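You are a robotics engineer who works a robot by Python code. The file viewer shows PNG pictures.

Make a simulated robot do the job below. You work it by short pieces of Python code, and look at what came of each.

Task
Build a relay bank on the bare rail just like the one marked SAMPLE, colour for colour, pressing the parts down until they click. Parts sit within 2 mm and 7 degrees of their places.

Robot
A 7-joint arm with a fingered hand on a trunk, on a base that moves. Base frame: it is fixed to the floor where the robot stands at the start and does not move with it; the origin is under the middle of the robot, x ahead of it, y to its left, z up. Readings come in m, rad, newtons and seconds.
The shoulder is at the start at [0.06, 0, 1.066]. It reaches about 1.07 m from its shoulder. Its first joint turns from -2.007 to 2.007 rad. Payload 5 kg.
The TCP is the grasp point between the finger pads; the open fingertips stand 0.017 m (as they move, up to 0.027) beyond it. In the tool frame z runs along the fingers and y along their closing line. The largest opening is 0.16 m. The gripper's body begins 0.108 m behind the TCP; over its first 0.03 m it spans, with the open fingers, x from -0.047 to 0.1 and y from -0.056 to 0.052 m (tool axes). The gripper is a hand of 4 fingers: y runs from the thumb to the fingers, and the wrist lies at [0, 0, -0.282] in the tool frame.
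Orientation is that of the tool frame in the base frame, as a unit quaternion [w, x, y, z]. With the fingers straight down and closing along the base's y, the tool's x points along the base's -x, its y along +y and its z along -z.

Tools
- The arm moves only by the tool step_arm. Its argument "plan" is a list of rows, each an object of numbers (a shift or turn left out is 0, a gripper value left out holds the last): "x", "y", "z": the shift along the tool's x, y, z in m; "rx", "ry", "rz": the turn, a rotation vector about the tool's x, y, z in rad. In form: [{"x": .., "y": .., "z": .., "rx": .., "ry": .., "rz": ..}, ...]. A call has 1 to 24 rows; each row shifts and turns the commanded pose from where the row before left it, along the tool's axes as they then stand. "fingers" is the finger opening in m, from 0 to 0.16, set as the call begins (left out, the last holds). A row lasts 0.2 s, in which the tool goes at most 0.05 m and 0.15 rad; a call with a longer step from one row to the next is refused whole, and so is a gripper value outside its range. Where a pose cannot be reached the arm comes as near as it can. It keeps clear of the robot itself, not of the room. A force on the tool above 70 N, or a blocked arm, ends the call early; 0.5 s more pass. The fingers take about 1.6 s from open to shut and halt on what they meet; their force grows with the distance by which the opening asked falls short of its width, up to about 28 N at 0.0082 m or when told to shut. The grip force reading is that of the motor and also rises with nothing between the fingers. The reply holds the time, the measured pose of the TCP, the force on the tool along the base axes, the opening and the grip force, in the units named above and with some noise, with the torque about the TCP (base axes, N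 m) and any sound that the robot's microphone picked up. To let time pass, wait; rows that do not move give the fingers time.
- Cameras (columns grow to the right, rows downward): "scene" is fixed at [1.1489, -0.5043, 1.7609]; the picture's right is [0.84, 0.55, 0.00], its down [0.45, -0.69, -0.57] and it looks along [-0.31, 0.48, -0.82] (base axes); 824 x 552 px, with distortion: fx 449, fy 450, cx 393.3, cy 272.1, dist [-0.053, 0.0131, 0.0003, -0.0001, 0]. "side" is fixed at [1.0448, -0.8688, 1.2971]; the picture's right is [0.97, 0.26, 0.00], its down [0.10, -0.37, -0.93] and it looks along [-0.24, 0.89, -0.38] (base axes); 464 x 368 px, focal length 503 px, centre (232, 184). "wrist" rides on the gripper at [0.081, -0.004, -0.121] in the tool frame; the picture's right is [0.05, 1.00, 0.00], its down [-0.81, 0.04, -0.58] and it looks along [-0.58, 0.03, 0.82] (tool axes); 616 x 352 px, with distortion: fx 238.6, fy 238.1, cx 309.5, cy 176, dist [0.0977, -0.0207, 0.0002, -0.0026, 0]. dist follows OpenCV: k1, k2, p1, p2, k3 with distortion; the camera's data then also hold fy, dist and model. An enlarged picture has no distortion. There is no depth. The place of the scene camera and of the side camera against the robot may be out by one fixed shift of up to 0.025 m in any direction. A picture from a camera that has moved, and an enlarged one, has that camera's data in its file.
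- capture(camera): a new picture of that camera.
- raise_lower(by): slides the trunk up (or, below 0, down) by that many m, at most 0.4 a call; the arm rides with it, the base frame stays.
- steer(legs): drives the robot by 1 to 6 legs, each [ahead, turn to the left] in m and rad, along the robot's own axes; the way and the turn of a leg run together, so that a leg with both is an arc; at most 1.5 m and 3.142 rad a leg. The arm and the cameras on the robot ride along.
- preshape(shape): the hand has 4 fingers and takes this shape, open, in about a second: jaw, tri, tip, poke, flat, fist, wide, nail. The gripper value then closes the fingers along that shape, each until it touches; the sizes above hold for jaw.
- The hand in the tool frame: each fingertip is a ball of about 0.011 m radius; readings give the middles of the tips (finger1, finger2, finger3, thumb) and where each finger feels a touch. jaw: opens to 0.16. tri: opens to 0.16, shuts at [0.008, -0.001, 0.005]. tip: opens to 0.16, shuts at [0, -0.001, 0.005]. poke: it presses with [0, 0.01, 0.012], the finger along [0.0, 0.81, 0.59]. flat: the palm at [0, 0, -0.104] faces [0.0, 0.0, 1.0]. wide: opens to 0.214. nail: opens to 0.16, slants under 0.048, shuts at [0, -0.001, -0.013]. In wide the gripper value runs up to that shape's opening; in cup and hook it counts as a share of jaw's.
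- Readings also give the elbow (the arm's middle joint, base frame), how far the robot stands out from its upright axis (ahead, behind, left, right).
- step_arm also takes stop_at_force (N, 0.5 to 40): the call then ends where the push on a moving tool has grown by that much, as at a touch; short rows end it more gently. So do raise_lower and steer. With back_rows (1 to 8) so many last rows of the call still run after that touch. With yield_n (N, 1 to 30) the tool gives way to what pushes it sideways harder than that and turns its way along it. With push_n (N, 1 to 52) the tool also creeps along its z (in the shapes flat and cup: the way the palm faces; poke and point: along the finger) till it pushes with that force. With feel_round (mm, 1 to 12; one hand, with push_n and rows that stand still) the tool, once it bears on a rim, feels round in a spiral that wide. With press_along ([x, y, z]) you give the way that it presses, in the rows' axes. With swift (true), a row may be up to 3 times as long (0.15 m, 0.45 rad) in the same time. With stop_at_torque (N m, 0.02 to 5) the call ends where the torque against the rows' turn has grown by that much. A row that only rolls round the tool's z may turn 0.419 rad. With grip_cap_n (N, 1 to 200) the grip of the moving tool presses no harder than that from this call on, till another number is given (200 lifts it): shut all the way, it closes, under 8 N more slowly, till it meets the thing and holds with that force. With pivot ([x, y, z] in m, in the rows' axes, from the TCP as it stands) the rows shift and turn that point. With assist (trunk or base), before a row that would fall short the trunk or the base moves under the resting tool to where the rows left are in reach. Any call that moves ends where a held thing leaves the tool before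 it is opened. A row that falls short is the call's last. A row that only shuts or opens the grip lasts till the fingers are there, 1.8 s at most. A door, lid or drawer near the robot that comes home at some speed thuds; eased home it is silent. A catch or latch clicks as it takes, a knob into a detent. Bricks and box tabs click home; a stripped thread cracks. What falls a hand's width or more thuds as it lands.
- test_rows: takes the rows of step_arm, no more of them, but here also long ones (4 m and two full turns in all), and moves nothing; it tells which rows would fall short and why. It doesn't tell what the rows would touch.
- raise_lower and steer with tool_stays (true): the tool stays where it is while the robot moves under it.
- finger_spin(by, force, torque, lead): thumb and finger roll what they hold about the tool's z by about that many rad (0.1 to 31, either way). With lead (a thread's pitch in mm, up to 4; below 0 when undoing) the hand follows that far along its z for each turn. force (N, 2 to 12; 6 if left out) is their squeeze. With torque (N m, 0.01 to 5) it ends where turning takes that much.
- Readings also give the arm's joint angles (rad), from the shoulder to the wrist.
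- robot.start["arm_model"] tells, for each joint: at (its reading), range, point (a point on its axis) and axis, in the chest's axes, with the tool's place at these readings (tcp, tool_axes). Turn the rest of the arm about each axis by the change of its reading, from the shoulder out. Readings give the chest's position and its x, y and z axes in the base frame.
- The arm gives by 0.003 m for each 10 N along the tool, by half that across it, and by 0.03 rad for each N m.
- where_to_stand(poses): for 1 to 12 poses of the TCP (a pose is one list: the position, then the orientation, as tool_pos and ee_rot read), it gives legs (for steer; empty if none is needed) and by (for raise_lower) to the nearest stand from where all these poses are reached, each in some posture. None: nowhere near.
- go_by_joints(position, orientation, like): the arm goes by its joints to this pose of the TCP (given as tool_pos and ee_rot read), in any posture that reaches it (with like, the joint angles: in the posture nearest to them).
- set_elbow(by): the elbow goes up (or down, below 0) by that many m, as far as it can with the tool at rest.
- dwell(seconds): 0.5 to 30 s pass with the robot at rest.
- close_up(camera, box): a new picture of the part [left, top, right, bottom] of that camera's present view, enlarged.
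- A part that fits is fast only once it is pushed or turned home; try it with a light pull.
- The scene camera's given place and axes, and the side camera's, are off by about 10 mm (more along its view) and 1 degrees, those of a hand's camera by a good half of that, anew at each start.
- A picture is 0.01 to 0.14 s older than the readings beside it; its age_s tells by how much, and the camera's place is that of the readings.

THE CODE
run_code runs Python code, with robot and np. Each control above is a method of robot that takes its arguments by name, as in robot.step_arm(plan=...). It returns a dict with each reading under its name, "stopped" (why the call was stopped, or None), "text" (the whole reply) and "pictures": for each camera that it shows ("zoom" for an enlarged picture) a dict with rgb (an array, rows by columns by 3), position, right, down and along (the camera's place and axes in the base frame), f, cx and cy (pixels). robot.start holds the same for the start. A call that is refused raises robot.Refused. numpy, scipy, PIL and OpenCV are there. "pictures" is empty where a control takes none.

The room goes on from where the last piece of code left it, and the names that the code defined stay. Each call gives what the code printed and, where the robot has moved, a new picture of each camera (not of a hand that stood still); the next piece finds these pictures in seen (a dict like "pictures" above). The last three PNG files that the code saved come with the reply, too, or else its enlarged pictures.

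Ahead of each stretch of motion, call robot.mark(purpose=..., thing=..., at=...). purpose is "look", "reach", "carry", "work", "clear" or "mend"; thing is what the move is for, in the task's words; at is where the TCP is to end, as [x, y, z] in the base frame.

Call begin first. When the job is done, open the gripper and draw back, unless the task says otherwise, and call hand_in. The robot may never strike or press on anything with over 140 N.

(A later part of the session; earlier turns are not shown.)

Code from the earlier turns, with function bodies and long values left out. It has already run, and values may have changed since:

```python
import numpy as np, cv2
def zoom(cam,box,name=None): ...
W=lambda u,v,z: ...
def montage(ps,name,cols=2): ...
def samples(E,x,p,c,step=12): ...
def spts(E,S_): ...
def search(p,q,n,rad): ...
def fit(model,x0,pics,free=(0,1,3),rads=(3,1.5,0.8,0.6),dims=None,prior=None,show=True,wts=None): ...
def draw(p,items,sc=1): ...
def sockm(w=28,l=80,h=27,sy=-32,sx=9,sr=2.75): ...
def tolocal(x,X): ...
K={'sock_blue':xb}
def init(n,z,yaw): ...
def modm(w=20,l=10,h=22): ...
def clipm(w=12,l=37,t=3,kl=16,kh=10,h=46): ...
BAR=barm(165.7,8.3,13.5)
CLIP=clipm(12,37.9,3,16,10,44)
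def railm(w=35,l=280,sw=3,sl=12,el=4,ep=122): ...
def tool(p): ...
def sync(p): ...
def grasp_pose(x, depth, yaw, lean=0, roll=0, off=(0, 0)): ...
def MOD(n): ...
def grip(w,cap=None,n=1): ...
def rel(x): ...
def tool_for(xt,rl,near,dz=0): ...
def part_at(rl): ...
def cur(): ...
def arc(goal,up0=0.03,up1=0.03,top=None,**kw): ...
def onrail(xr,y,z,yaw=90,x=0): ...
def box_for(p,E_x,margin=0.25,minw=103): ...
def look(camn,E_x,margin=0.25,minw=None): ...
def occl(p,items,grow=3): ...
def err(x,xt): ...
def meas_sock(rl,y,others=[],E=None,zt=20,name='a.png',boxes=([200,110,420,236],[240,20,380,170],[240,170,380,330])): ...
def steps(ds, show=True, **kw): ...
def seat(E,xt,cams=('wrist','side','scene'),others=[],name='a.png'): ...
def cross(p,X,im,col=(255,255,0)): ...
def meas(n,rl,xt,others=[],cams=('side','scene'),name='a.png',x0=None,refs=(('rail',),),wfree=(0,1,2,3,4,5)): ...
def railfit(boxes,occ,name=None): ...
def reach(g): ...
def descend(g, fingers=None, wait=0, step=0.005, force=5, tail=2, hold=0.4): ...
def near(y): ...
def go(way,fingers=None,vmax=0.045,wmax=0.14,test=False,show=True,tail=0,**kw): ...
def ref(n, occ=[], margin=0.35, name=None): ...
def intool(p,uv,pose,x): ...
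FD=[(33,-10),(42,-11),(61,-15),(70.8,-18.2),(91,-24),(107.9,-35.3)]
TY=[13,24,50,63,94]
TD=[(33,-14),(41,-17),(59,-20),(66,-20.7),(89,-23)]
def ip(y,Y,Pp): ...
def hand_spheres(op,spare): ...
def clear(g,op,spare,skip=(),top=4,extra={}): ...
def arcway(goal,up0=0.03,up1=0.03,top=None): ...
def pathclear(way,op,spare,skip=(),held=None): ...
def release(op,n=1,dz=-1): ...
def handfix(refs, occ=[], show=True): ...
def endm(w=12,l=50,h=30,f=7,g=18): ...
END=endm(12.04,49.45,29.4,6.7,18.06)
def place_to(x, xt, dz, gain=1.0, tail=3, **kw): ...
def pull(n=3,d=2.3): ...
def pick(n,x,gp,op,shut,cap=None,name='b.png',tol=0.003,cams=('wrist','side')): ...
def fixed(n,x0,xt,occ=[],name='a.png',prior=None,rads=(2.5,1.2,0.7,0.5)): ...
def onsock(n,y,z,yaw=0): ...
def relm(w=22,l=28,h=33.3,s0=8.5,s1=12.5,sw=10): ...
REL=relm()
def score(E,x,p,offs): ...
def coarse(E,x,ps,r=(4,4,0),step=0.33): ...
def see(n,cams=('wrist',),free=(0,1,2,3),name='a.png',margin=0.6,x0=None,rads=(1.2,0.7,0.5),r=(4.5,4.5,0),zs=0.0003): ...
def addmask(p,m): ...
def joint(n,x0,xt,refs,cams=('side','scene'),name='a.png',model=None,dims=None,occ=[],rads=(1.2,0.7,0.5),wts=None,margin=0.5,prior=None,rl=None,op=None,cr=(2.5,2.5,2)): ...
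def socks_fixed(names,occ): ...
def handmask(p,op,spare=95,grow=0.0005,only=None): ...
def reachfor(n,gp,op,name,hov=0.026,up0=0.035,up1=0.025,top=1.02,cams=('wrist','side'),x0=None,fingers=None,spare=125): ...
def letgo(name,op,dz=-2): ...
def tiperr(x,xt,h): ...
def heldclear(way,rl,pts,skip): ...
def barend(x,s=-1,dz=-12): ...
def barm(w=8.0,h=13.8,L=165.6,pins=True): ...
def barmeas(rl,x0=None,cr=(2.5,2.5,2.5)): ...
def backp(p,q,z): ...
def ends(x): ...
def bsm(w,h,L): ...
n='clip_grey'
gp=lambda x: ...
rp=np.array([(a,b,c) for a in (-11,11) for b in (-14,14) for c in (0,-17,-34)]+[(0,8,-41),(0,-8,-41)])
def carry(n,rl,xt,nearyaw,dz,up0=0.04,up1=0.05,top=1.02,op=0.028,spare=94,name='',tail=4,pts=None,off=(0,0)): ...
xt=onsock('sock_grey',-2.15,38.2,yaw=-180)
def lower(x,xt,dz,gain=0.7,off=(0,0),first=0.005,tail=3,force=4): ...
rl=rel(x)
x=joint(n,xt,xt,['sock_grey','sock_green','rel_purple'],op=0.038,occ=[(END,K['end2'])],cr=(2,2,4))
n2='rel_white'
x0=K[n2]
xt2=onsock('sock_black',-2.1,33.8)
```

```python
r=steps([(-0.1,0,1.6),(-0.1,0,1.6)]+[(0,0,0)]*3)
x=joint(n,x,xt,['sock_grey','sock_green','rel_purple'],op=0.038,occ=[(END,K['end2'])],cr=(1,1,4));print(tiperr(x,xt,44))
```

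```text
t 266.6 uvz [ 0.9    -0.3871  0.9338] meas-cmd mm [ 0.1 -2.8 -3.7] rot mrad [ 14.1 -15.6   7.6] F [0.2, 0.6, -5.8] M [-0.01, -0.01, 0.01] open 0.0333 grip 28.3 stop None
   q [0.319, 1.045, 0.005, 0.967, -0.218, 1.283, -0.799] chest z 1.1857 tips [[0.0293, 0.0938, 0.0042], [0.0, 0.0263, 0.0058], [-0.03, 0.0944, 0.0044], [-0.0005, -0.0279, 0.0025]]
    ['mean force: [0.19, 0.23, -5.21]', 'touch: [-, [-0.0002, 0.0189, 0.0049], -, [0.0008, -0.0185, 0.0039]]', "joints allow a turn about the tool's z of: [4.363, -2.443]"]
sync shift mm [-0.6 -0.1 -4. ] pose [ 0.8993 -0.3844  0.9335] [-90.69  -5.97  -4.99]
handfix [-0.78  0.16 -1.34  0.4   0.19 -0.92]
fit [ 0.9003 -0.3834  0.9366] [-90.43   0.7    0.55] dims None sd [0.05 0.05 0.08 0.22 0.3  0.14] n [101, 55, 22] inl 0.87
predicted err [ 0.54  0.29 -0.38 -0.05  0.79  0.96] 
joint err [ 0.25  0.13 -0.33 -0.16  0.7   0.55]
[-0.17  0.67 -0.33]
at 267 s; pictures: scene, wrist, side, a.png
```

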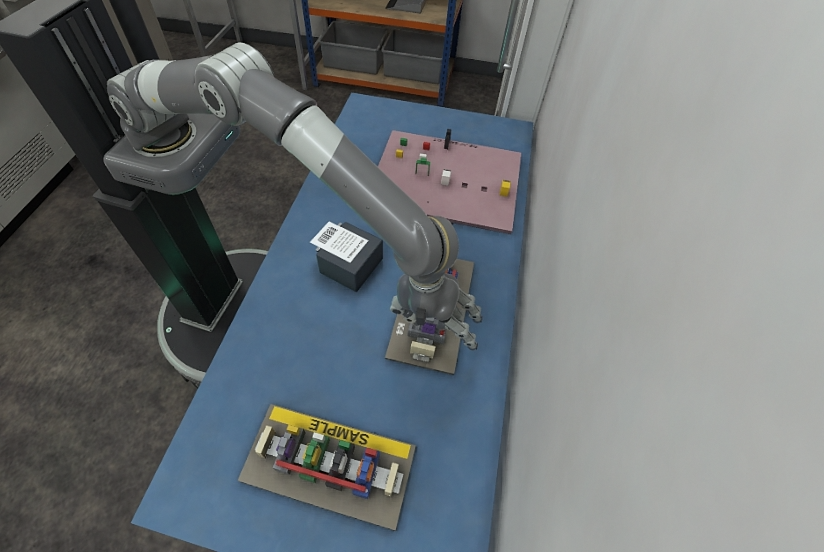

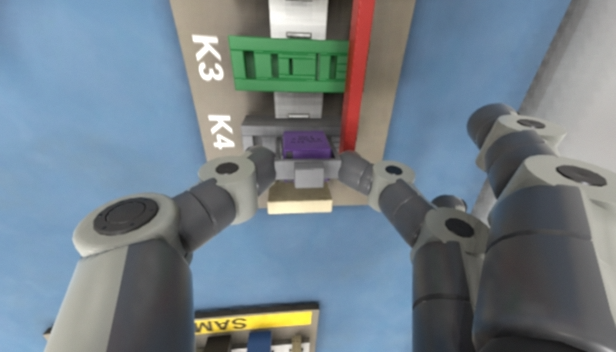

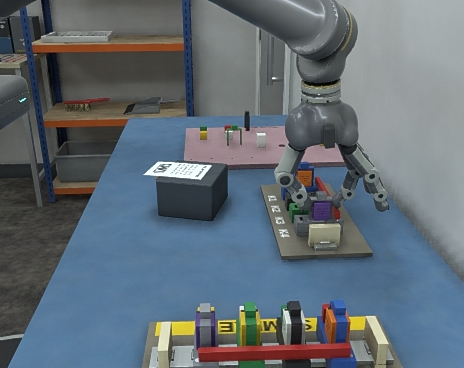

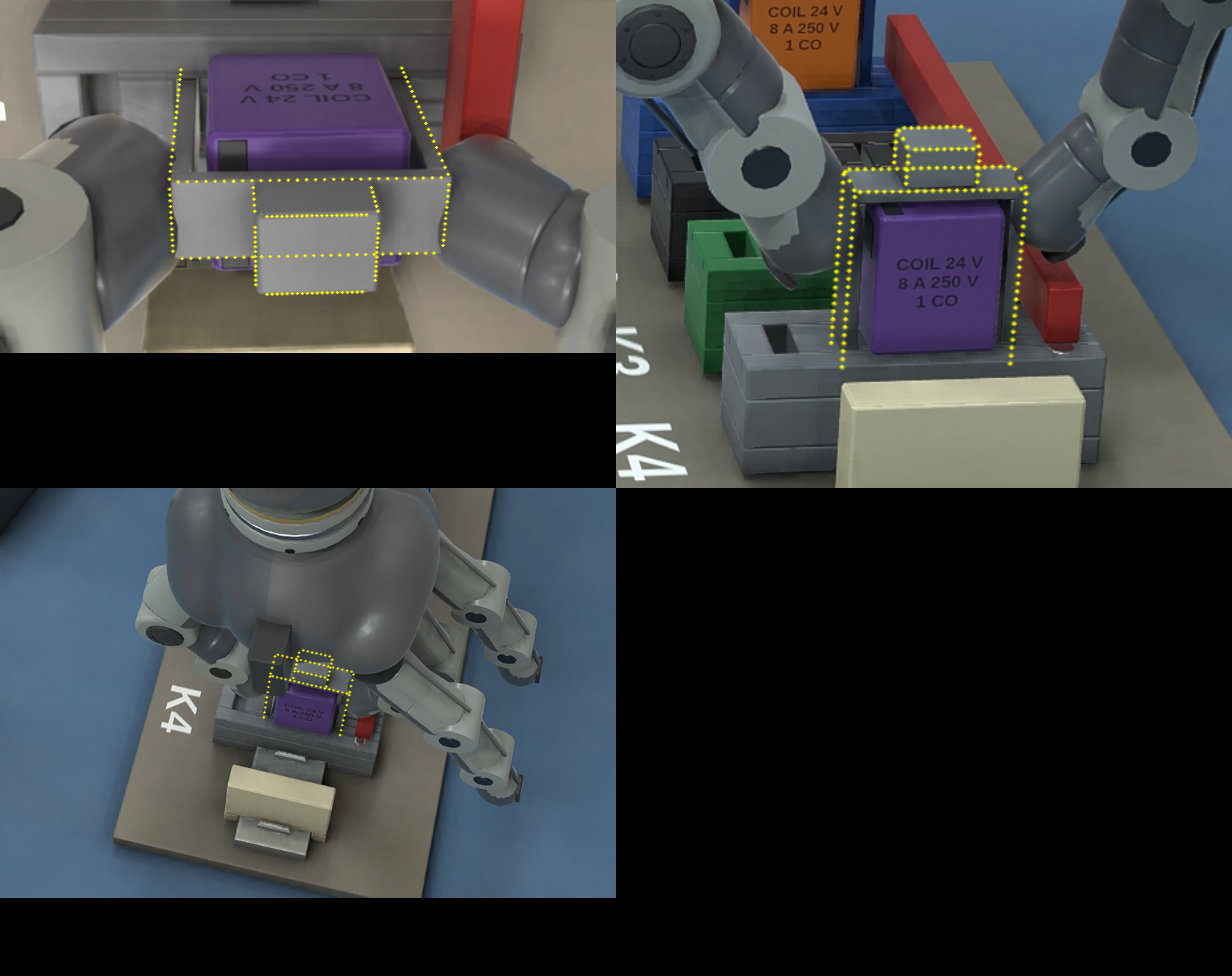

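```python
K['clip_grey']=np.r_[x[:3],-90.27,0,0]
Ksave={k:v.copy() for k,v in K.items()}
S4=['sock_blue','sock_black','sock_green','sock_grey'];M4=['mod_red','mod_green','mod_white','mod_yellow']
K['rel_white']=onsock('sock_black',-2.1,33.9);K['rel_yellow']=onsock('sock_green',-2.1,33.9)
K['clip_black']=onsock('sock_black',-2.1,38.1);K['clip_green']=onsock('sock_green',-2.1,38.1)
def opt(i,present,yaw):
    for j,m in enumerate(M4): K[m]=onsock(S4[j],29.5,22) if j in present else Ksave[m]
    xt_=onsock(S4[i],29.5,22);best=[]
    for dep in (0.004,):
      for lean in range(0,41,8):
        for roll in range(-20,13,4):
            l=lean if yaw==0 else -lean
            g=np.array(grasp_pose(xt_,dep,yaw-0.27,l,roll))
            c=min(clear(g,0.0175,94,skip=(M4[i],),top=1)+clear(g,0.0175,110,skip=(M4[i],),top=1));c2=min(clear(g,0.025,94,skip=(M4[i],),top=1)+clear(g,0.025,125,skip=(M4[i],),top=1))
            best.append((min(c[0],c2[0]+1),lean,roll,c,c2))
    best.sort(reverse=True);print(i,present,yaw)
    for b in best[:2]+[b for b in best if abs(b[2]+2)<=6 and b[1]<=24][:2]: print('   ',b)
opt(1,[],0);opt(2,[1],-180);opt(2,[1],0);opt(0,[1],0);opt(1,[0],0);opt(0,[1],-180)
for k in K: K[k]=Ksave[k].copy()
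```

```text
1 [] 0
    (6.1, 32, 0, (6.1, 'sock_black', 'f2n'), (7.7, 'clip_blue', 'f2'))
    (5.9, 24, 0, (5.9, 'sock_black', 'f2n'), (6.3, 'clip_blue', 'f2'))
    (5.9, 24, 0, (5.9, 'sock_black', 'f2n'), (6.3, 'clip_blue', 'f2'))
    (5.1, 24, -4, (5.1, 'sock_black', 'tn'), (5.8, 'clip_green', 't'))
2 [1] -180
    (1.8, 40, 12, (1.8, 'rail', 'f3n'), (1.8, 'rail', 'f3n'))
    (1.4, 32, 8, (2.2, 'mod_green', 't'), (0.4, 'mod_green', 't'))
    (0.09999999999999998, 16, 4, (0.1, 'end2', 'f1'), (-0.9, 'mod_green', 't'))
    (-0.3999999999999999, 24, 4, (0.5, 'mod_green', 't'), (-1.4, 'mod_green', 't'))
2 [1] 0
    (1.1, 40, -16, (1.1, 'sock_green', 'tn'), (2.0, 'mod_green', 'f2'))
    (1.1, 32, -16, (1.1, 'sock_green', 'tn'), (2.2, 'mod_green', 'f2'))
    (-8.6, 24, -8, (-8.6, 'clip_blue', 'f3'), (-8.6, 'clip_blue', 'f3'))
    (-10.5, 24, -4, (-10.5, 'clip_blue', 'f3'), (-10.5, 'clip_blue', 'f3'))
0 [1] 0
    (2.3, 16, 8, (2.8, 'sock_blue', 'f2n'), (1.3, 'end1', 'f2'))
    (2.3, 8, 8, (2.9, 'sock_blue', 'f2n'), (1.3, 'end1', 'f2'))
    (0.7, 0, 4, (0.7, 'clip_black', 't'), (-0.3, 'mod_green', 't'))
    (0.6, 8, 4, (1.6, 'mod_green', 't'), (-0.4, 'mod_green', 't'))
1 [0] 0
    (2.3, 24, -12, (2.3, 'sock_black', 'tn'), (1.4, 'mod_red', 'f2'))
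    (2.1, 16, -12, (2.1, 'clip_green', 't'), (1.9, 'clip_green', 't'))
    (0.9, 8, -8, (0.9, 'clip_green', 't'), (-0.1, 'mod_red', 'f2'))
    (0.6, 16, -8, (1.4, 'mod_red', 'f2'), (-0.4, 'mod_red', 'f2'))
0 [1] -180
    (1.1, 40, -12, (1.9, 'mod_green', 'f2'), (0.1, 'mod_green', 'f2'))
    (0.5, 40, -16, (1.1, 'sock_blue', 'tn'), (-0.5, 'end1', 't'))
    (-8.4, 24, -8, (-8.4, 'clip_green', 'f1'), (-8.4, 'clip_green', 'f1'))
    (-10.5, 24, -4, (-10.5, 'clip_green', 'f1'), (-10.5, 'clip_green', 'f1'))
at 267 s; pictures: none, as the robot has not moved
```

```python
def setup(present):
    K['rel_white']=onsock('sock_black',-2.1,33.9);K['rel_yellow']=onsock('sock_green',-2.1,33.9)
    K['clip_black']=onsock('sock_black',-2.1,38.1);K['clip_green']=onsock('sock_green',-2.1,38.1)
    for j,m in enumerate(M4): K[m]=onsock(S4[j],29.5,22) if j in present else Ksave[m]
def tab(i,present,yaw,leans=(8,16,24,32),rolls=(-6,-2,2),dep=0.0035):
    setup(present);xt_=onsock(S4[i],29.5,22);print('--',M4[i],present,yaw)
    for lean in leans:
        for roll in rolls:
            l=lean if yaw==0 else -lean
            g=np.array(grasp_pose(xt_,dep,yaw-0.27,l,roll));x0=Ksave[M4[i]];gk=np.array(grasp_pose(x0,dep,yaw-90,l,roll))
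            print(lean,roll,'shut',clear(g,0.0175,105,skip=(M4[i],),top=3),'open',clear(g,0.024,125,skip=(M4[i],),top=1),'pick',clear(gk,0.0175,108,skip=(M4[i],),top=1))
    for k in K: K[k]=Ksave[k].copy()
tab(1,[],0,leans=(8,16,24));tab(2,[1],-180);tab(0,[1],0)
print(FD,TD,TY)
```

```text
-- mod_green [] 0
8 -6 shut [(1.2, 'clip_green', 't'), (3.8, 'clip_blue', 'f2'), (4.6, 'sock_black', 'tn')] open [(0.9, 'clip_green', 't')] pick [(1.5, 'foam', 'tn')]
8 -2 shut [(2.0, 'clip_green', 't'), (3.1, 'clip_blue', 'f2'), (6.2, 'sock_black', 'tn')] open [(1.5, 'clip_green', 't')] pick [(2.9, 'foam', 'tn')]
8 2 shut [(2.5, 'clip_blue', 'f2'), (3.1, 'clip_green', 't'), (5.5, 'sock_black', 'f2n')] open [(2.3, 'clip_blue', 'f2')] pick [(3.5, 'foam', 'f2n')]
16 -6 shut [(3.5, 'clip_green', 't'), (4.5, 'sock_black', 'tn'), (6.4, 'clip_blue', 'f2')] open [(3.3, 'clip_green', 't')] pick [(1.3, 'foam', 'tn')]
16 -2 shut [(4.6, 'clip_green', 't'), (5.4, 'clip_blue', 'f2'), (6.0, 'sock_black', 'tn')] open [(4.3, 'clip_green', 't')] pick [(2.6, 'foam', 'tn')]
16 2 shut [(4.4, 'clip_blue', 'f2'), (5.4, 'sock_black', 'f2n'), (5.9, 'clip_green', 't')] open [(4.2, 'clip_blue', 'f2')] pick [(3.4, 'foam', 'f2n')]
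24 -6 shut [(4.6, 'sock_black', 'tn'), (5.7, 'clip_green', 't'), (6.6, 'clip_black', 't')] open [(5.2, 'clip_green', 't')] pick [(1.3, 'foam', 'tn')]
24 -2 shut [(6.0, 'sock_black', 'tn'), (7.0, 'clip_black', 't'), (7.1, 'clip_green', 't')] open [(6.6, 'clip_green', 't')] pick [(2.6, 'foam', 'tn')]
24 2 shut [(5.5, 'sock_black', 'f2n'), (6.3, 'clip_blue', 'f2'), (7.3, 'clip_black', 't')] open [(5.7, 'clip_blue', 'f2')] pick [(1.1, 'foam', 'f1')]
-- mod_white [1] -180
8 -6 shut [(-4.0, 'mod_green', 't'), (0.8, 'clip_black', 't'), (4.0, 'clip_grey', 'f2')] open [(-5.3, 'mod_green', 't')] pick [(1.2, 'foam', 'tn')]
8 -2 shut [(-1.7, 'mod_green', 't'), (1.5, 'clip_black', 't'), (3.3, 'clip_grey', 'f2')] open [(-3.2, 'mod_green', 't')] pick [(2.6, 'foam', 'tn')]
8 2 shut [(0.6, 'mod_green', 't'), (2.6, 'clip_black', 't'), (2.7, 'clip_grey', 'f2')] open [(-1.1, 'mod_green', 't')] pick [(3.3, 'foam', 'f2n')]
16 -6 shut [(-4.2, 'mod_green', 't'), (3.1, 'clip_black', 't'), (4.5, 'sock_green', 'tn')] open [(-5.6, 'mod_green', 't')] pick [(1.0, 'foam', 'tn')]
16 -2 shut [(-2.0, 'mod_green', 't'), (4.1, 'clip_black', 't'), (5.6, 'clip_grey', 'f2')] open [(-3.4, 'mod_green', 't')] pick [(2.3, 'foam', 'tn')]
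16 2 shut [(0.3, 'mod_green', 't'), (4.6, 'clip_grey', 'f2'), (5.3, 'clip_black', 't')] open [(-1.4, 'mod_green', 't')] pick [(3.1, 'foam', 'f2n')]
24 -6 shut [(-4.6, 'mod_green', 't'), (4.6, 'sock_green', 'tn'), (5.3, 'clip_black', 't')] open [(-6.1, 'mod_green', 't')] pick [(1.1, 'foam', 'tn')]
24 -2 shut [(-2.5, 'mod_green', 't'), (6.0, 'sock_green', 'tn'), (6.6, 'clip_black', 't')] open [(-3.7, 'mod_green', 't')] pick [(2.4, 'foam', 'tn')]
24 2 shut [(-0.2, 'mod_green', 't'), (5.5, 'sock_green', 'f2n'), (6.4, 'clip_grey', 'f2')] open [(-1.8, 'mod_green', 't')] pick [(0.8, 'foam', 'f3')]
32 -6 shut [(-5.1, 'mod_green', 't'), (4.7, 'sock_green', 'tn'), (6.5, 'clip_green', 't')] open [(-6.7, 'mod_green', 't')] pick [(1.5, 'foam', 'tn')]
32 -2 shut [(-3.0, 'mod_green', 't'), (6.2, 'sock_green', 'tn'), (7.0, 'clip_green', 't')] open [(-4.2, 'mod_green', 't')] pick [(2.6, 'foam', 'tn')]
32 2 shut [(-0.7, 'mod_green', 't'), (5.8, 'sock_green', 'f2n'), (7.5, 'clip_green', 't')] open [(-2.3, 'mod_green', 't')] pick [(-3.3, 'foam', 'f3')]
-- mod_red [1] 0
8 -6 shut [(-3.7, 'mod_green', 't'), (1.0, 'clip_black', 't'), (4.6, 'sock_blue', 'tn')] open [(-5.2, 'mod_green', 't')] pick [(1.4, 'foam', 'tn')]
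8 -2 shut [(-1.5, 'mod_green', 't'), (1.8, 'clip_black', 't'), (6.1, 'rel_white', 't')] open [(-2.9, 'mod_green', 't')] pick [(2.8, 'foam', 'tn')]
8 2 shut [(0.9, 'mod_green', 't'), (2.9, 'clip_black', 't'), (5.5, 'sock_blue', 'f2n')] open [(-0.9, 'mod_green', 't')] pick [(3.4, 'foam', 'f2n')]
16 -6 shut [(-4.0, 'mod_green', 't'), (3.3, 'clip_black', 't'), (4.5, 'sock_blue', 'tn')] open [(-5.5, 'mod_green', 't')] pick [(1.2, 'foam', 'tn')]
16 -2 shut [(-1.8, 'mod_green', 't'), (4.4, 'clip_black', 't'), (6.0, 'sock_blue', 'tn')] open [(-3.1, 'mod_green', 't')] pick [(2.5, 'foam', 'tn')]
16 2 shut [(0.5, 'mod_green', 't'), (5.4, 'sock_blue', 'f2n'), (5.6, 'clip_black', 't')] open [(-1.1, 'mod_green', 't')] pick [(3.3, 'foam', 'f2n')]
24 -6 shut [(-4.3, 'mod_green', 't'), (4.6, 'sock_blue', 'tn'), (5.5, 'clip_black', 't')] open [(-5.9, 'mod_green', 't')] pick [(1.2, 'foam', 'tn')]
24 -2 shut [(-2.3, 'mod_green', 't'), (6.0, 'sock_blue', 'tn'), (6.9, 'clip_black', 't')] open [(-3.5, 'mod_green', 't')] pick [(2.5, 'foam', 'tn')]
24 2 shut [(-0.0, 'mod_green', 't'), (5.5, 'sock_blue', 'f2n'), (6.7, 'end1', 'f2')] open [(-1.5, 'mod_green', 't')] pick [(1.0, 'foam', 'f1')]
32 -6 shut [(-4.9, 'mod_green', 't'), (4.7, 'sock_blue', 'tn'), (6.5, 'clip_blue', 't')] open [(-6.5, 'mod_green', 't')] pick [(1.6, 'foam', 'tn')]
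32 -2 shut [(-2.7, 'mod_green', 't'), (6.2, 'sock_blue', 'tn'), (7.0, 'clip_blue', 't')] open [(-4.0, 'mod_green', 't')] pick [(2.8, 'foam', 'tn')]
32 2 shut [(-0.4, 'mod_green', 't'), (5.8, 'sock_blue', 'f2n'), (6.7, 'end1', 'f2')] open [(-1.9, 'mod_green', 't')] pick [(-3.1, 'foam', 'f1')]
[(33, -10), (42, -11), (61, -15), (70.8, -18.2), (91, -24), (107.9, -35.3)] [(33, -14), (41, -17), (59, -20), (66, -20.7), (89, -23)] [13, 24, 50, 63, 94]
at 267 s; pictures: none, as the robot has not moved
```

```python
def heard(r): return [l for l in r['text'].split('\n') if l.startswith('heard')]
def letgo(name,op,dz=-2):
    c=cur();robot.mark(purpose='clear',thing=name,at=list(W(c[0],c[1],c[2]+0.035)));r=release(op,dz=dz);print('release',heard(r),r['contact_force'],r['opening']);return r
letgo('grey clip',0.052,dz=-2.2)
n='rel_white'
gp=lambda x:np.array(grasp_pose(x,0.0042,x[3]-180,-8,-3))
x=reachfor(n,gp,0.052,'white relay',hov=0.02,up0=0.05,up1=0.035,top=1.02)
```

```text
sync shift mm [-1.9  0.6 -0.1] pose [ 0.8983 -0.384   0.9325] [-90.7   -5.95  -5.  ]
release ['heard: pop'] [0.6, -0.1, -0.3] 0.0452
[(5.3, 'clip_grey', 'f2'), (10.6, 'bar', 'f2n'), (10.9, 'rel_purple', 'f2'), (15.6, 'rel_white', 't'), (32.6, 'foam', 'tn')] [0.73, 0.6458, 0.6628, 0.6607]
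every row is in reach
fingertips at the last pose, as now bent (base frame): [[0.839, 0.278, 0.94], [0.79, 0.336, 0.925], [0.783, 0.259, 0.93], [0.767, 0.404, 0.923]]
t 271.1 uvz [0.858  0.0953 0.9286] meas-cmd mm [ 2.9 -1.9  0.5] rot mrad [-5.4  1.2 -0.8] F [0.4, 0.4, -0.4] M [0.06, -0.02, -0.01] open 0.0521 grip 0.0 stop None
   q [-0.71, 0.909, -0.412, 1.333, 0.024, 0.997, 1.518] chest z 1.185 tips [[0.0303, 0.1251, -0.0148], [0.0001, 0.0375, 0.0064], [-0.0296, 0.1249, -0.0152], [0.0008, -0.0374, 0.0039]]
    ['mean force: [0.15, 0.42, -0.33]', "joints allow a turn about the tool's z of: [2.269, -5.061]"]
sync shift mm [ 1.5 -3.  -0.3] pose [0.8566 0.0942 0.9278] [-180.27   -7.98   -3.18]
fit [0.8569 0.0977 0.9079] [-0.21  0.    0.  ] dims None sd [0.07 0.02 0.17 0.15] n [107] inl 0.91
rel_white moved [ 1.01 -0.42  0.57  0.09  0.    0.  ]
to grasp [-0.0005  0.0026 -0.019   0.0624 -0.0211  0.1807]
at 271 s; pictures: scene, wrist, side, a.png
```

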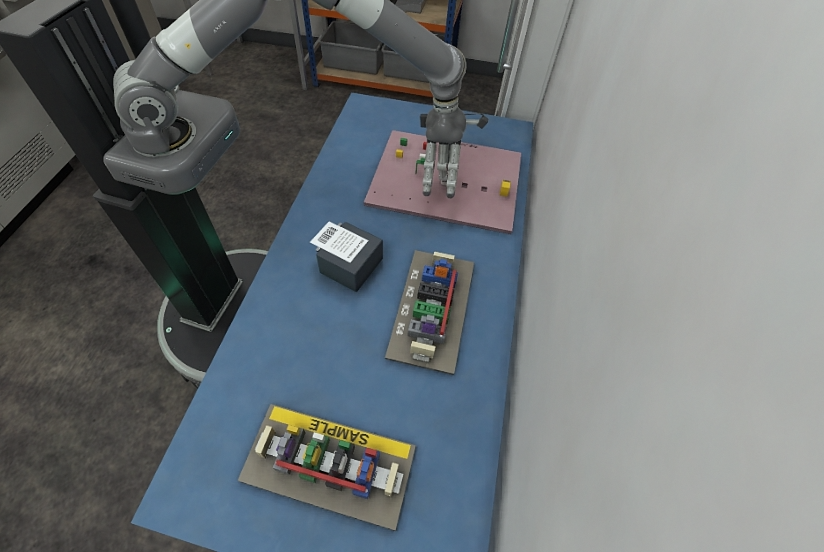

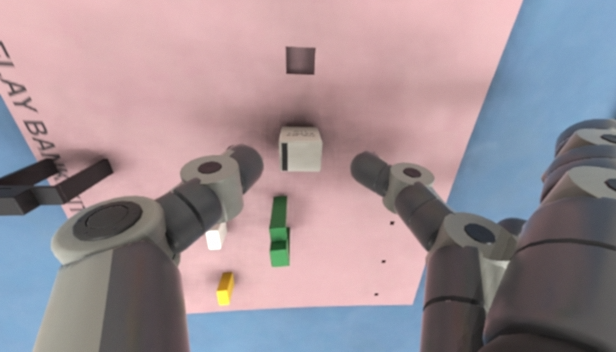

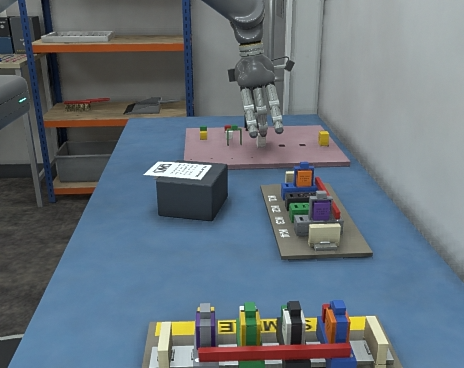

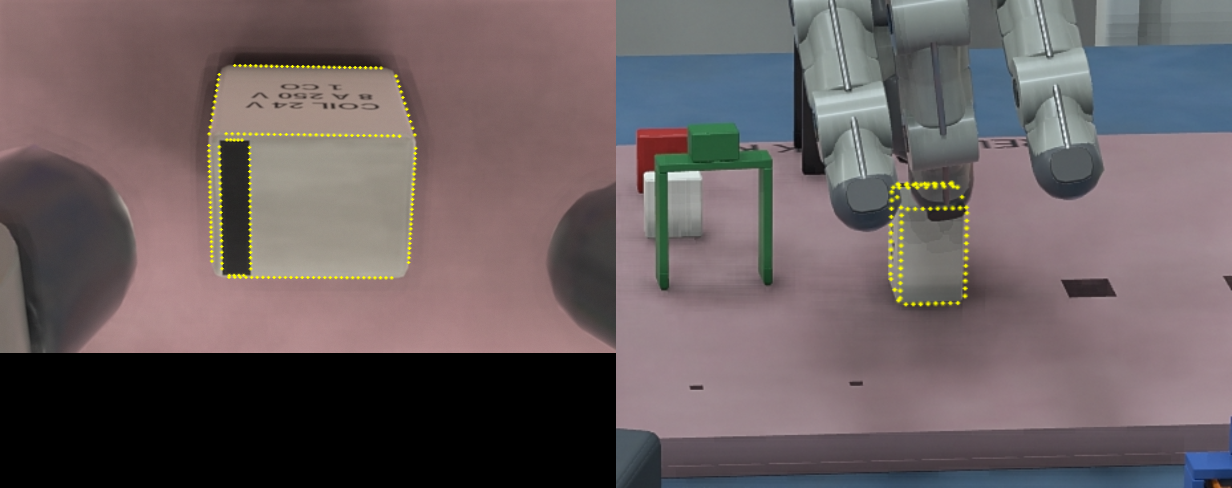

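```python
def survey(names,occs={},name='a.png',zr=4):
    out=[];res={}
    for m in names:
        E=MOD(m);k=K[m];occ=[(MOD(o),K[o]) for o in occs.get(m,[])]
        ps=[look(c,[(E,k)],0.4) for c in ('side','scene')];pp=[occl(q,occ) for q in ps] if occ else ps
        x0=coarse(E,k,pp,(1.5,1.5,zr),0.5)
        x=fit(E,x0,pp,free=(0,1,2,3,4,5),rads=(1.0,0.7,0.5),prior={3:(k[3],1.5),4:(0,1.5),5:(0,1.5)},show=False);print(m,err(x,k));res[m]=x
        out+=[draw(q,[(E,x)]) for q in ps]
    montage(out,name,cols=4 if len(out)>4 else 2);return res
res=survey(['clip_grey','clip_blue','rel_purple','rel_orange'])
zoom('side',[275,160,355,225],'b.png')
socks_fixed(S4,[(BAR,K['bar']),(REL,K['rel_purple']),(END,K['end2'])])
```

```text
clip_grey [-0.31  0.35  1.21  0.09  0.52 -0.07]
clip_blue [ 0.09 -0.34  0.08 -0.47  0.93 -0.15]
rel_purple [ 0.2   0.35 -0.53 -0.11 -0.03 -0.14]
rel_orange [ 0.22 -0.39  0.29 -0.45  0.06  0.35]
sock_blue off rail place [ 0.49 -0.02  0.26 -0.29  0.    0.  ] vs K [ 0.07 -0.02  0.24 -0.29  0.    0.  ]
sock_black off rail place [ 0.36 -0.22  0.57 -0.    0.    0.  ] vs K [ 0.04 -0.02  0.13 -0.    0.    0.  ]
sock_green off rail place [ 0.58  0.03  0.41 -0.01  0.    0.  ] vs K [ 0.03 -0.    0.31 -0.01  0.    0.  ]
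sock_grey off rail place [ 0.69 -0.16  0.38 -0.13  0.    0.  ] vs K [ 0.09  0.05  0.12 -0.13  0.    0.  ]
at 271 s; pictures: b.png
```

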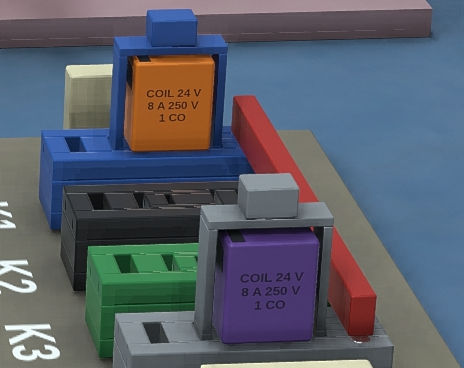

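```python
x[2]=0.9074
x,rl=pick(n,x,gp,0.044,0.015)
```

```text
t 272.5 uvz [0.8548 0.0994 0.9096] meas-cmd mm [-1.4  2.6  1.4] rot mrad [ 2.2  4.5 -1.8] F [0.0, -0.1, 0.5] M [-0.01, 0.01, -0.01] open 0.0441 grip 0.1 stop None
   q [-0.705, 0.934, -0.4, 1.335, 0.047, 0.963, 1.525] chest z 1.185 tips [[0.0303, 0.1251, -0.0148], [0.0, 0.0324, 0.0051], [-0.0296, 0.1219, -0.0132], [-0.0002, -0.035, 0.0039]]
    ['mean force: [-0.19, 0.19, -0.2]', "joints allow a turn about the tool's z of: [2.269, -5.061]"]
sync shift mm [-0.4  1.1 -0.4] pose [0.8558 0.0979 0.9078] [-180.19   -7.92   -2.85]
fit [0.8576 0.0976 0.9064] [-0.25  0.    0.  ] dims None sd [0.08 0.02 0.16 0.15] n [103] inl 0.91
rel_white moved [ 0.72 -0.18 -0.93 -0.04  0.    0.  ]
to go [ 0.0011 -0.0013 -0.0005 -0.0535 -0.0834 -0.1516]
t 274.3 uvz [0.8575 0.0983 0.9077] meas-cmd mm [0.6 1.7 0.5] rot mrad [ 0.2  2.2 -2.4] F [0.6, 0.1, 0.3] M [0.01, 0.02, 0.0] open 0.0249 grip 28.1 stop None
   q [-0.703, 0.935, -0.4, 1.332, 0.047, 0.965, 1.524] chest z 1.185 tips [[0.0297, 0.1097, -0.0025], [-0.0005, 0.0209, 0.0049], [-0.03, 0.1074, -0.0013], [-0.0002, -0.0229, 0.0027]]
    ['mean force: [-0.21, 0.05, -0.22]', 'touch: [-, [0.0, 0.0145, 0.0054], -, [-0.0002, -0.0139, 0.0043]]', "joints allow a turn about the tool's z of: [2.269, -5.061]"]
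sync shift mm [-0.6  2.9  0.8] pose [0.8563 0.0995 0.908 ] [-180.29   -7.95   -2.72]
fit [0.856  0.0998 0.9077] [-0.34 -0.09 -0.59] dims None sd [0.14 0.04 0.26 0.22 0.2  0.17] n [94] inl 0.85
rel_white moved [-1.62  2.22  1.33 -0.09 -0.09 -0.59]
(array([-0.0003, -0.0003,  0.0002]), array([[ 0.9918,  0.0005,  0.1281],
       [-0.0053, -0.9989,  0.0456],
       [ 0.1279, -0.0459, -0.9907]]))
at 274 s; pictures: scene, wrist, side, b.png
```

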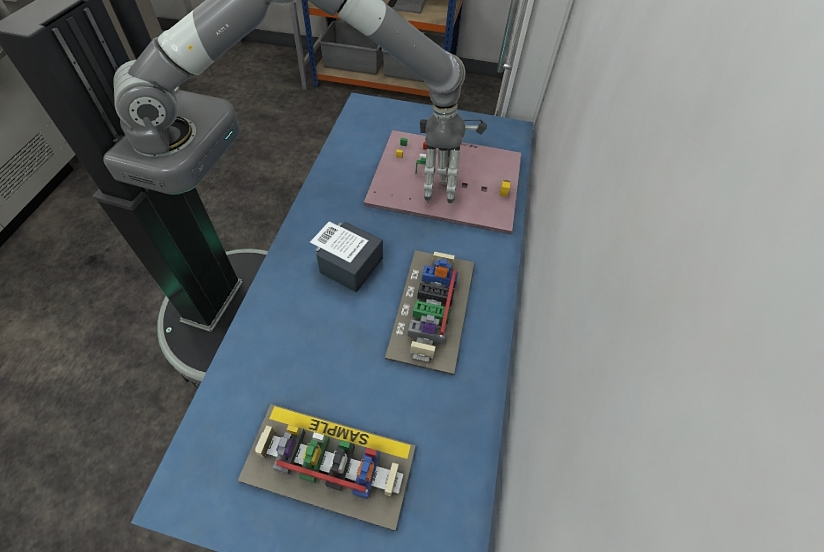

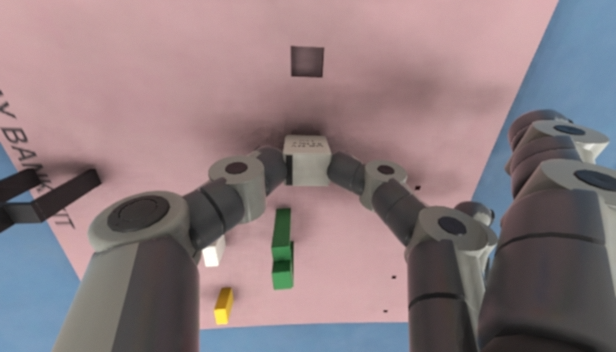

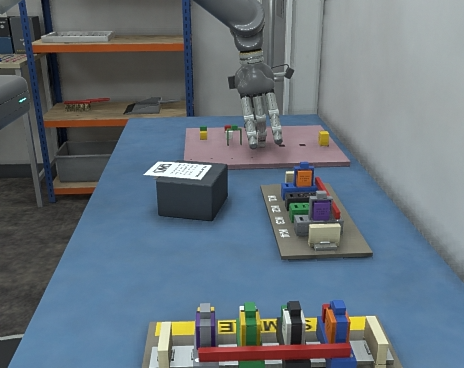

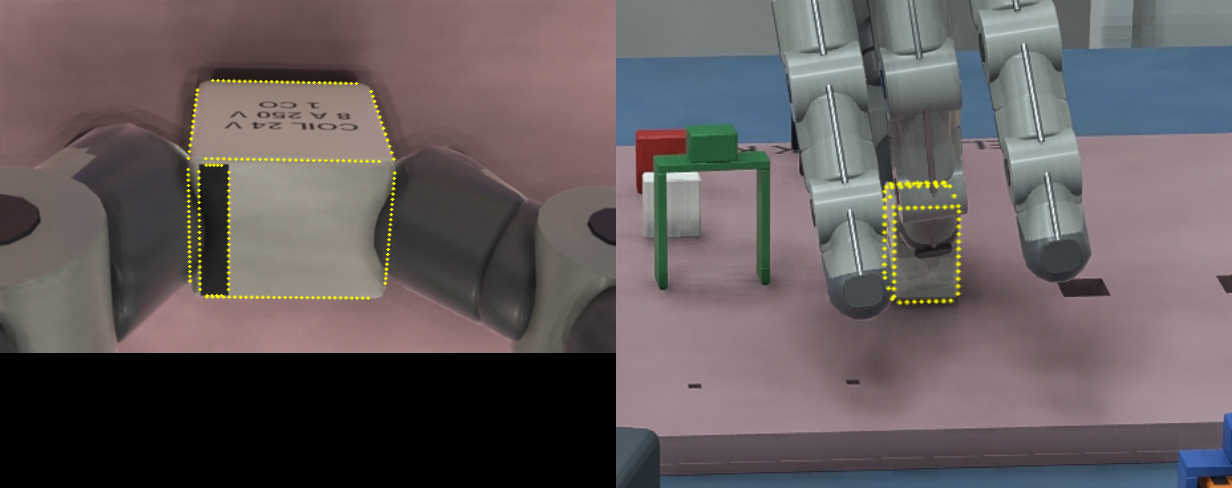

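```python
xt=onsock('sock_black',-2.1,33.7)
r=carry(n,rl,xt,-90,0.0125,up0=0.04,up1=0.062,top=1.025,op=0.028,name='white relay',pts=rp)
OC=[(REL,K['rel_purple']),(CLIP,K['clip_grey']),(BAR,K['bar'])]
x=joint(n,None,xt,['sock_black','sock_green','rel_orange','clip_blue','rel_purple'],rl=rl,op=0.028,occ=OC[:2],cr=(3,3,2));print(tiperr(x,xt,40))
```

```text
goal [  0.9005  -0.2832   0.9454 -90.2383  -7.3573  -2.6327] [(14.7, 'bar', 'f2n'), (18.8, 'foam', 'tn'), (25.2, 'sock_black', 'tn'), (29.1, 'rel_orange', 't'), (29.6, 'table', 'tn')] [(5.2, 'sock_black'), (11.3, 'bar'), (21.8, 'rail'), (27.8, 'sock_green'), (28.2, 'sock_blue')] [0.6633, 0.6507, 0.7161, 0.7099]
every row is in reach
fingertips at the last pose, as now be
t 278.3 uvz [ 0.9011 -0.2863  0.9468] meas-cmd mm [ 0.6 -3.1  1.4] rot mrad [-2.5  0.2 -4.2] F [0.1, 0.0, 0.0] M [0.02, 0.03, 0.01] open 0.0249 grip 28.0 stop None
   q [0.195, 0.97, 0.016, 1.075, -0.222, 1.279, -0.674] chest z 1.185 tips [[0.0303, 0.0954, 0.0044], [-0.0005, 0.0209, 0.0049], [-0.03, 0.1073, -0.0024], [-0.0002, -0.0229, 0.0027]]
    ['mean force: [0.43, 0.02, -0.27]', 'touch: [-, [0.0007, 0.0143, 0.0047], -, [-0.0004, -0.0137, 0.0044]]', "joints allow a turn about the tool's z of: [4.538, -2.618]"]
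sync shift mm [-0.1 -2.8  1.7] pose [ 0.9004 -0.286   0.9471] [-90.46  -7.22  -2.69]
handfix [-0.45 -1.34 -1.28 -0.02  0.07  0.06]
fit [ 0.9007 -0.2849  0.9481] [89.66 -0.14 -0.15] dims None sd [0.04 0.07 0.08 0.19 0.19 0.16] n [100, 51, 33] inl 0.91
predicted err [ 0.38 -1.46 15.49 -0.2  -0.21 -0.11] 
joint err [ 0.47 -1.36 15.51 -0.07 -0.14 -0.15]
[ 0.57 -1.46 15.51]
at 278 s; pictures: scene, wrist, side, a.png
```

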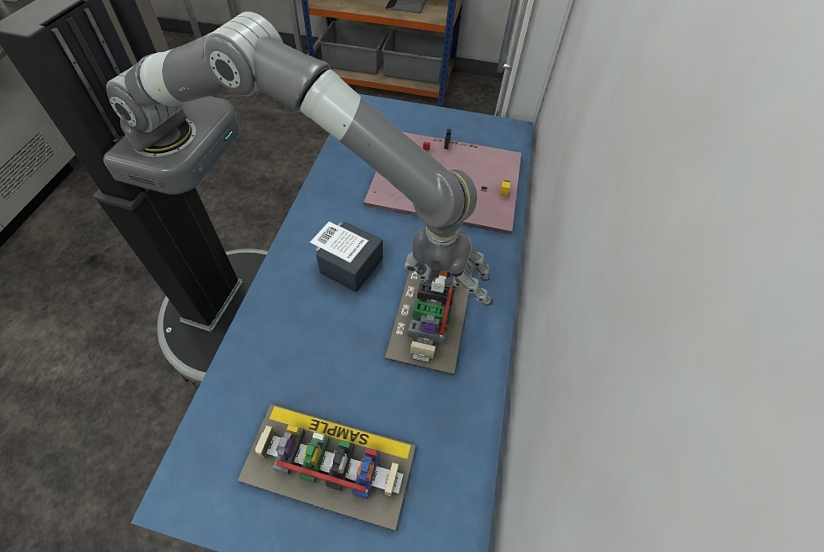

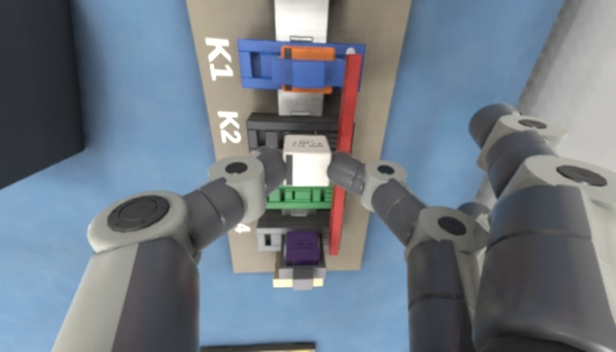

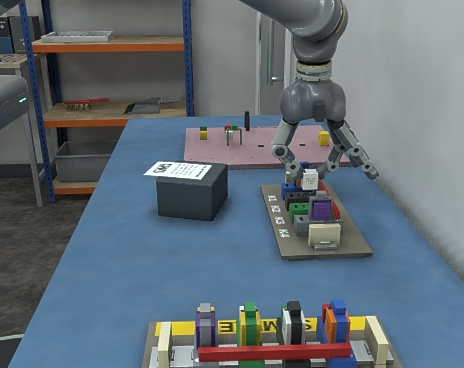

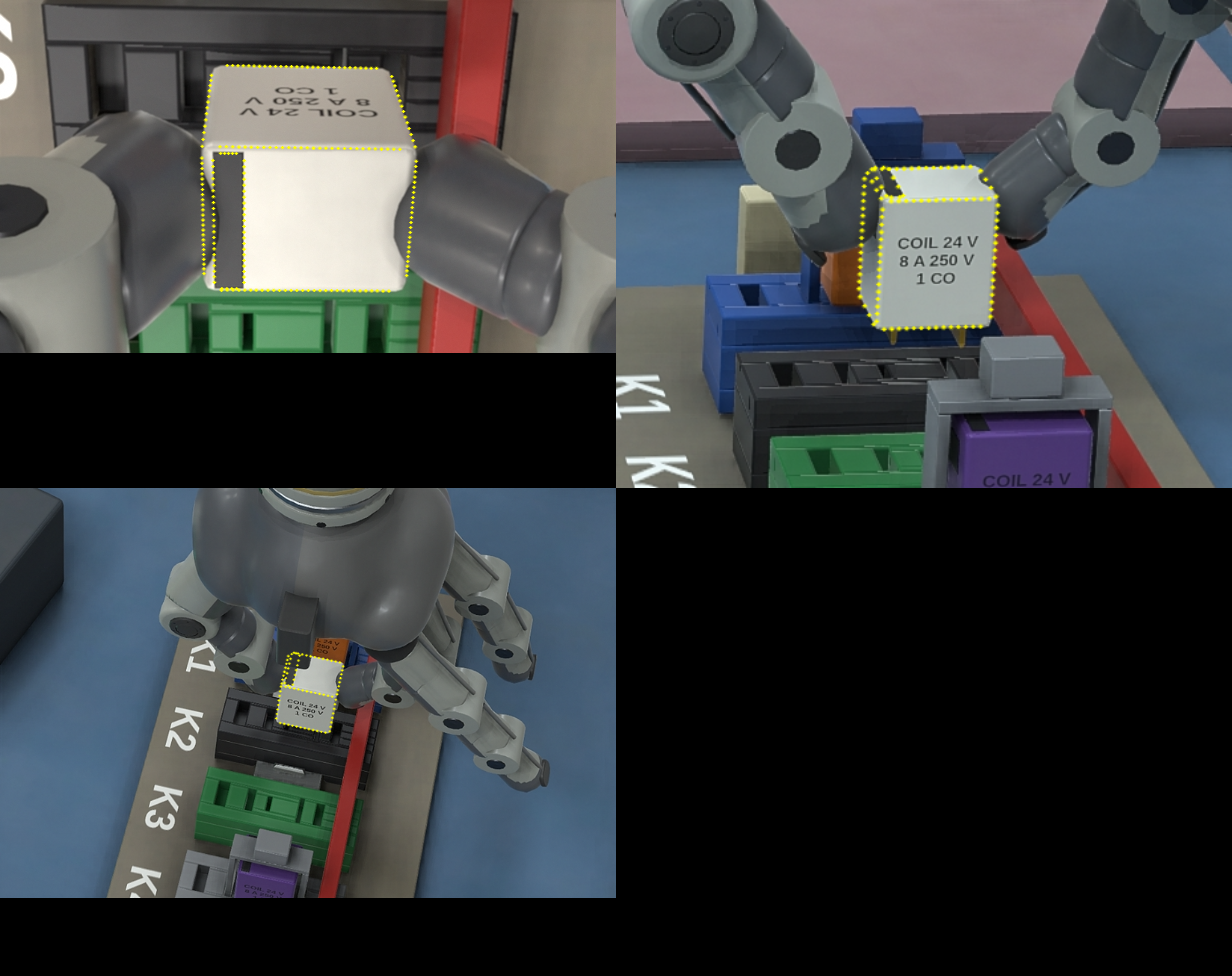

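```python
e=tiperr(x,xt,40);rl=rel(x)
r=steps([(-e[0]*0.6,-e[1]*0.6,-3),(-e[0]*0.4,-e[1]*0.4,9.0-e[2]+3)]+[(0,0,0)]*3)
x=joint(n,None,xt,['sock_black','sock_green','rel_orange','clip_blue','rel_purple'],rl=rl,op=0.028,occ=OC[:2]);print(tiperr(x,xt,40))
```

```text
t 279.4 uvz [ 0.9006 -0.2836  0.9405] meas-cmd mm [ 0.3 -0.4 -1.4] rot mrad [ 0.3  3.1 -0.7] F [-0.4, 0.5, -0.2] M [0.02, -0.01, 0.0] open 0.0249 grip 28.1 stop None
   q [0.194, 0.976, 0.017, 1.082, -0.216, 1.265, -0.667] chest z 1.185 tips [[0.0303, 0.0954, 0.0044], [-0.0005, 0.0209, 0.0049], [-0.03, 0.1073, -0.0024], [-0.0002, -0.0229, 0.0027]]
    ['mean force: [0.0, 0.22, -0.81]', 'touch: [-, [0.0001, 0.014, 0.0047], -, [0.0004, -0.0135, 0.0043]]', "joints allow a turn about the tool's z of: [4.538, -2.618]"]
sync shift mm [ 0.3  0.  -0.8] pose [ 0.9006 -0.2832  0.9411] [-90.5   -7.24  -2.53]
handfix [-0.01 -0.6  -0.88 -0.13 -0.23  0.18]
fit [ 0.9003 -0.283   0.9419] [89.8   0.36 -0.02] dims None sd [0.03 0.06 0.07 0.18 0.17 0.16] n [98, 51, 34] inl 0.93
predicted err [ 0.13  0.64  9.09 -0.    0.19 -0.12] 
joint err [ 0.12  0.56  9.24  0.07  0.36 -0.02]
[0.13 0.81 9.24]
at 279 s; pictures: scene, wrist, side, a.png
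```

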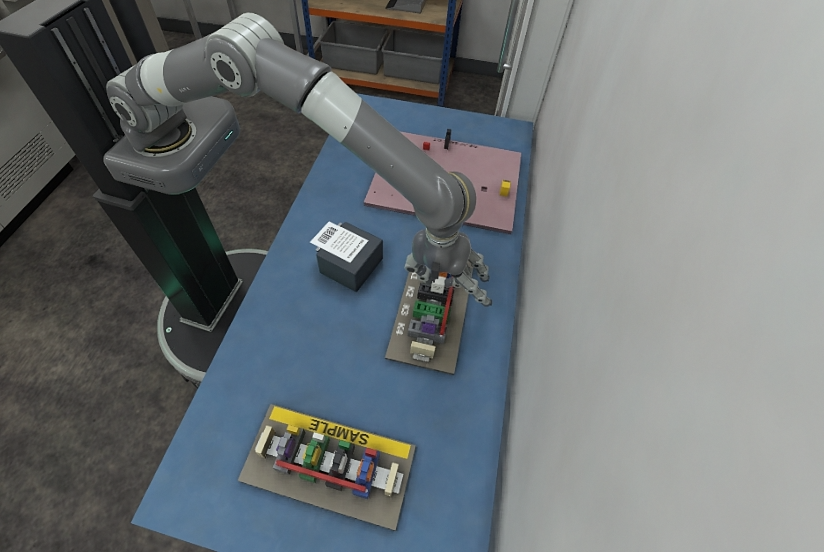

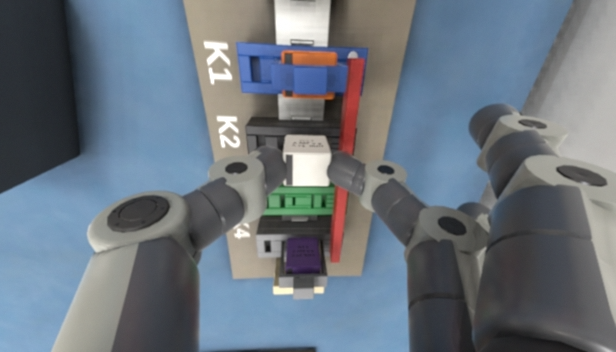

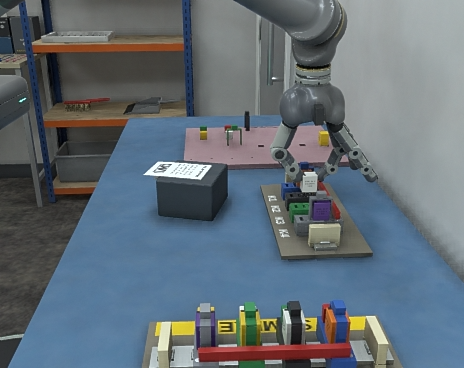

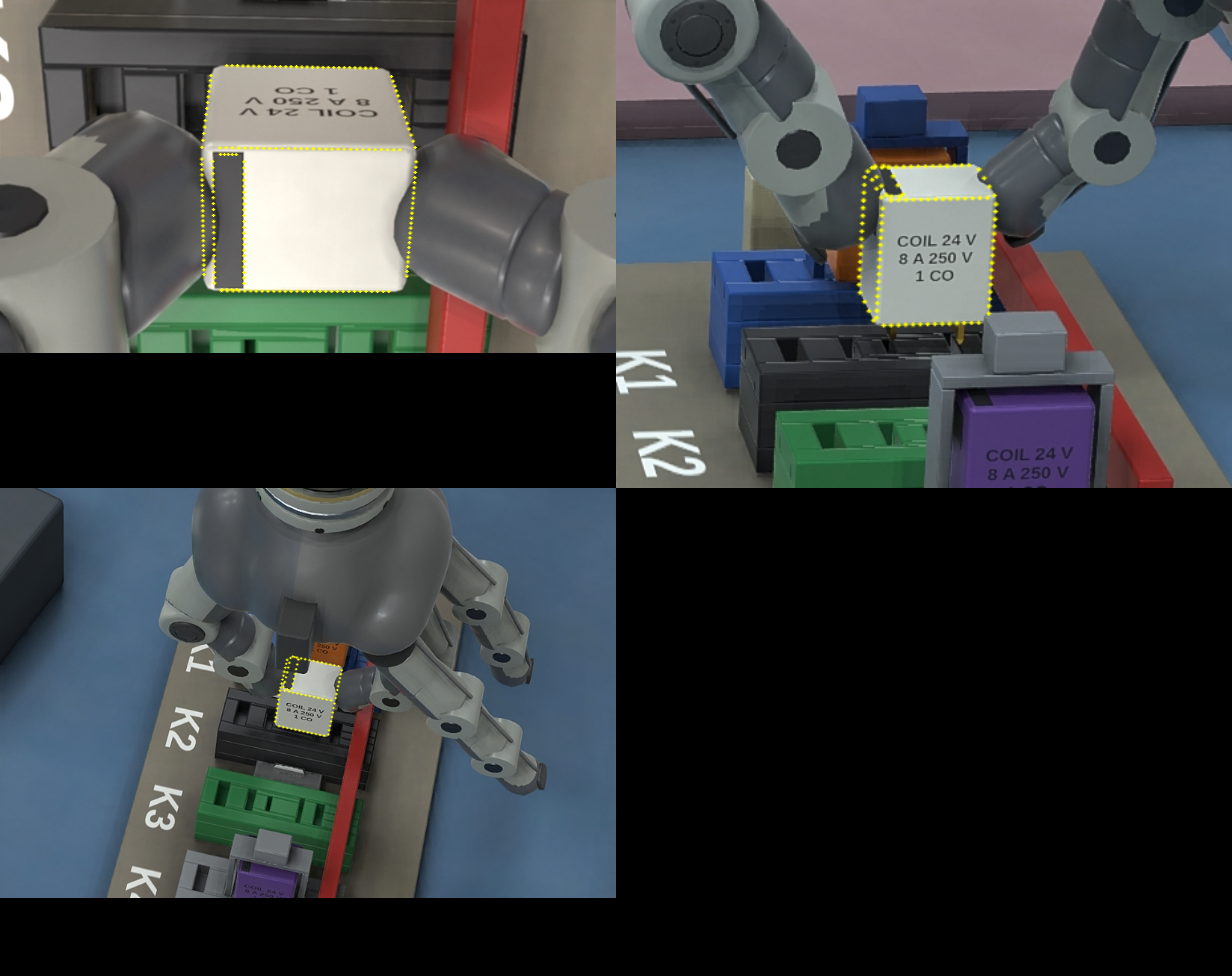

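```python
robot.mark(purpose='work',thing='white relay',at=list(W(xt[0],xt[1],xt[2]-0.001)))
rl=rel(x)
r=steps([(-0.1,-0.55,-0.9),(0,0,-1.5),(0,0,-2)]+[(-0.08,0.08,-2.3)]*7,stop_at_force=25)
x=joint(n,xt,xt,['sock_black','sock_green','rel_orange','clip_blue','rel_purple'],op=0.028,occ=OC[:2],cr=(2,2,4));print(tiperr(x,xt,40))
```

```text
t 282.0 uvz [ 0.8999 -0.2833  0.9375] meas-cmd mm [ 0.1 -0.6 16. ] rot mrad [ -4.3 -12.3   2.7] F [-1.7, -0.6, 4.8] M [-0.02, 0.0, -0.01] open 0.0254 grip 28.4 stop stopped in row 10: the force on the tool changed by as much as was asked; the commanded pose now lies on the row's line, as far along as the tool got
   q [0.197, 0.972, 0.021, 1.1, -0.208, 1.232, -0.665] chest z 1.1848 tips [[0.0303, 0.0954, 0.0044], [-0.0001, 0.0216, 0.0053], [-0.03, 0.1073, -0.0024], [0.0, -0.022, 0.0021]]
    ['touch: [-, [-0.0009, 0.0156, 0.005], -, [-0.0004, -0.0132, 0.0032]]', "joints allow a turn about the tool's z of: [4.538, -2.618]", "stopped in row 10: the force on the tool changed by as much as was asked; the commanded pose now lies on the row's line, as far along as the tool got"]
sync shift mm [ 0.4  0.3 -1. ] pose [ 0.9003 -0.283   0.9365] [-90.01  -7.12  -3.23]
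handfix [-0.15 -0.32 -1.39 -0.2  -0.2   0.19]
fit [ 0.901  -0.2824  0.9381] [90.52  0.95  0.8 ] dims None sd [0.04 0.09 0.07 0.23 0.22 0.21] n [84, 41, 27] inl 0.82
predicted err [0. 0. 0. 0. 0. 0.] 
joint err [0.75 1.1  5.48 0.79 0.95 0.8 ]
[0.19 1.77 5.49]
at 282 s; pictures: scene, wrist, side, a.png
```

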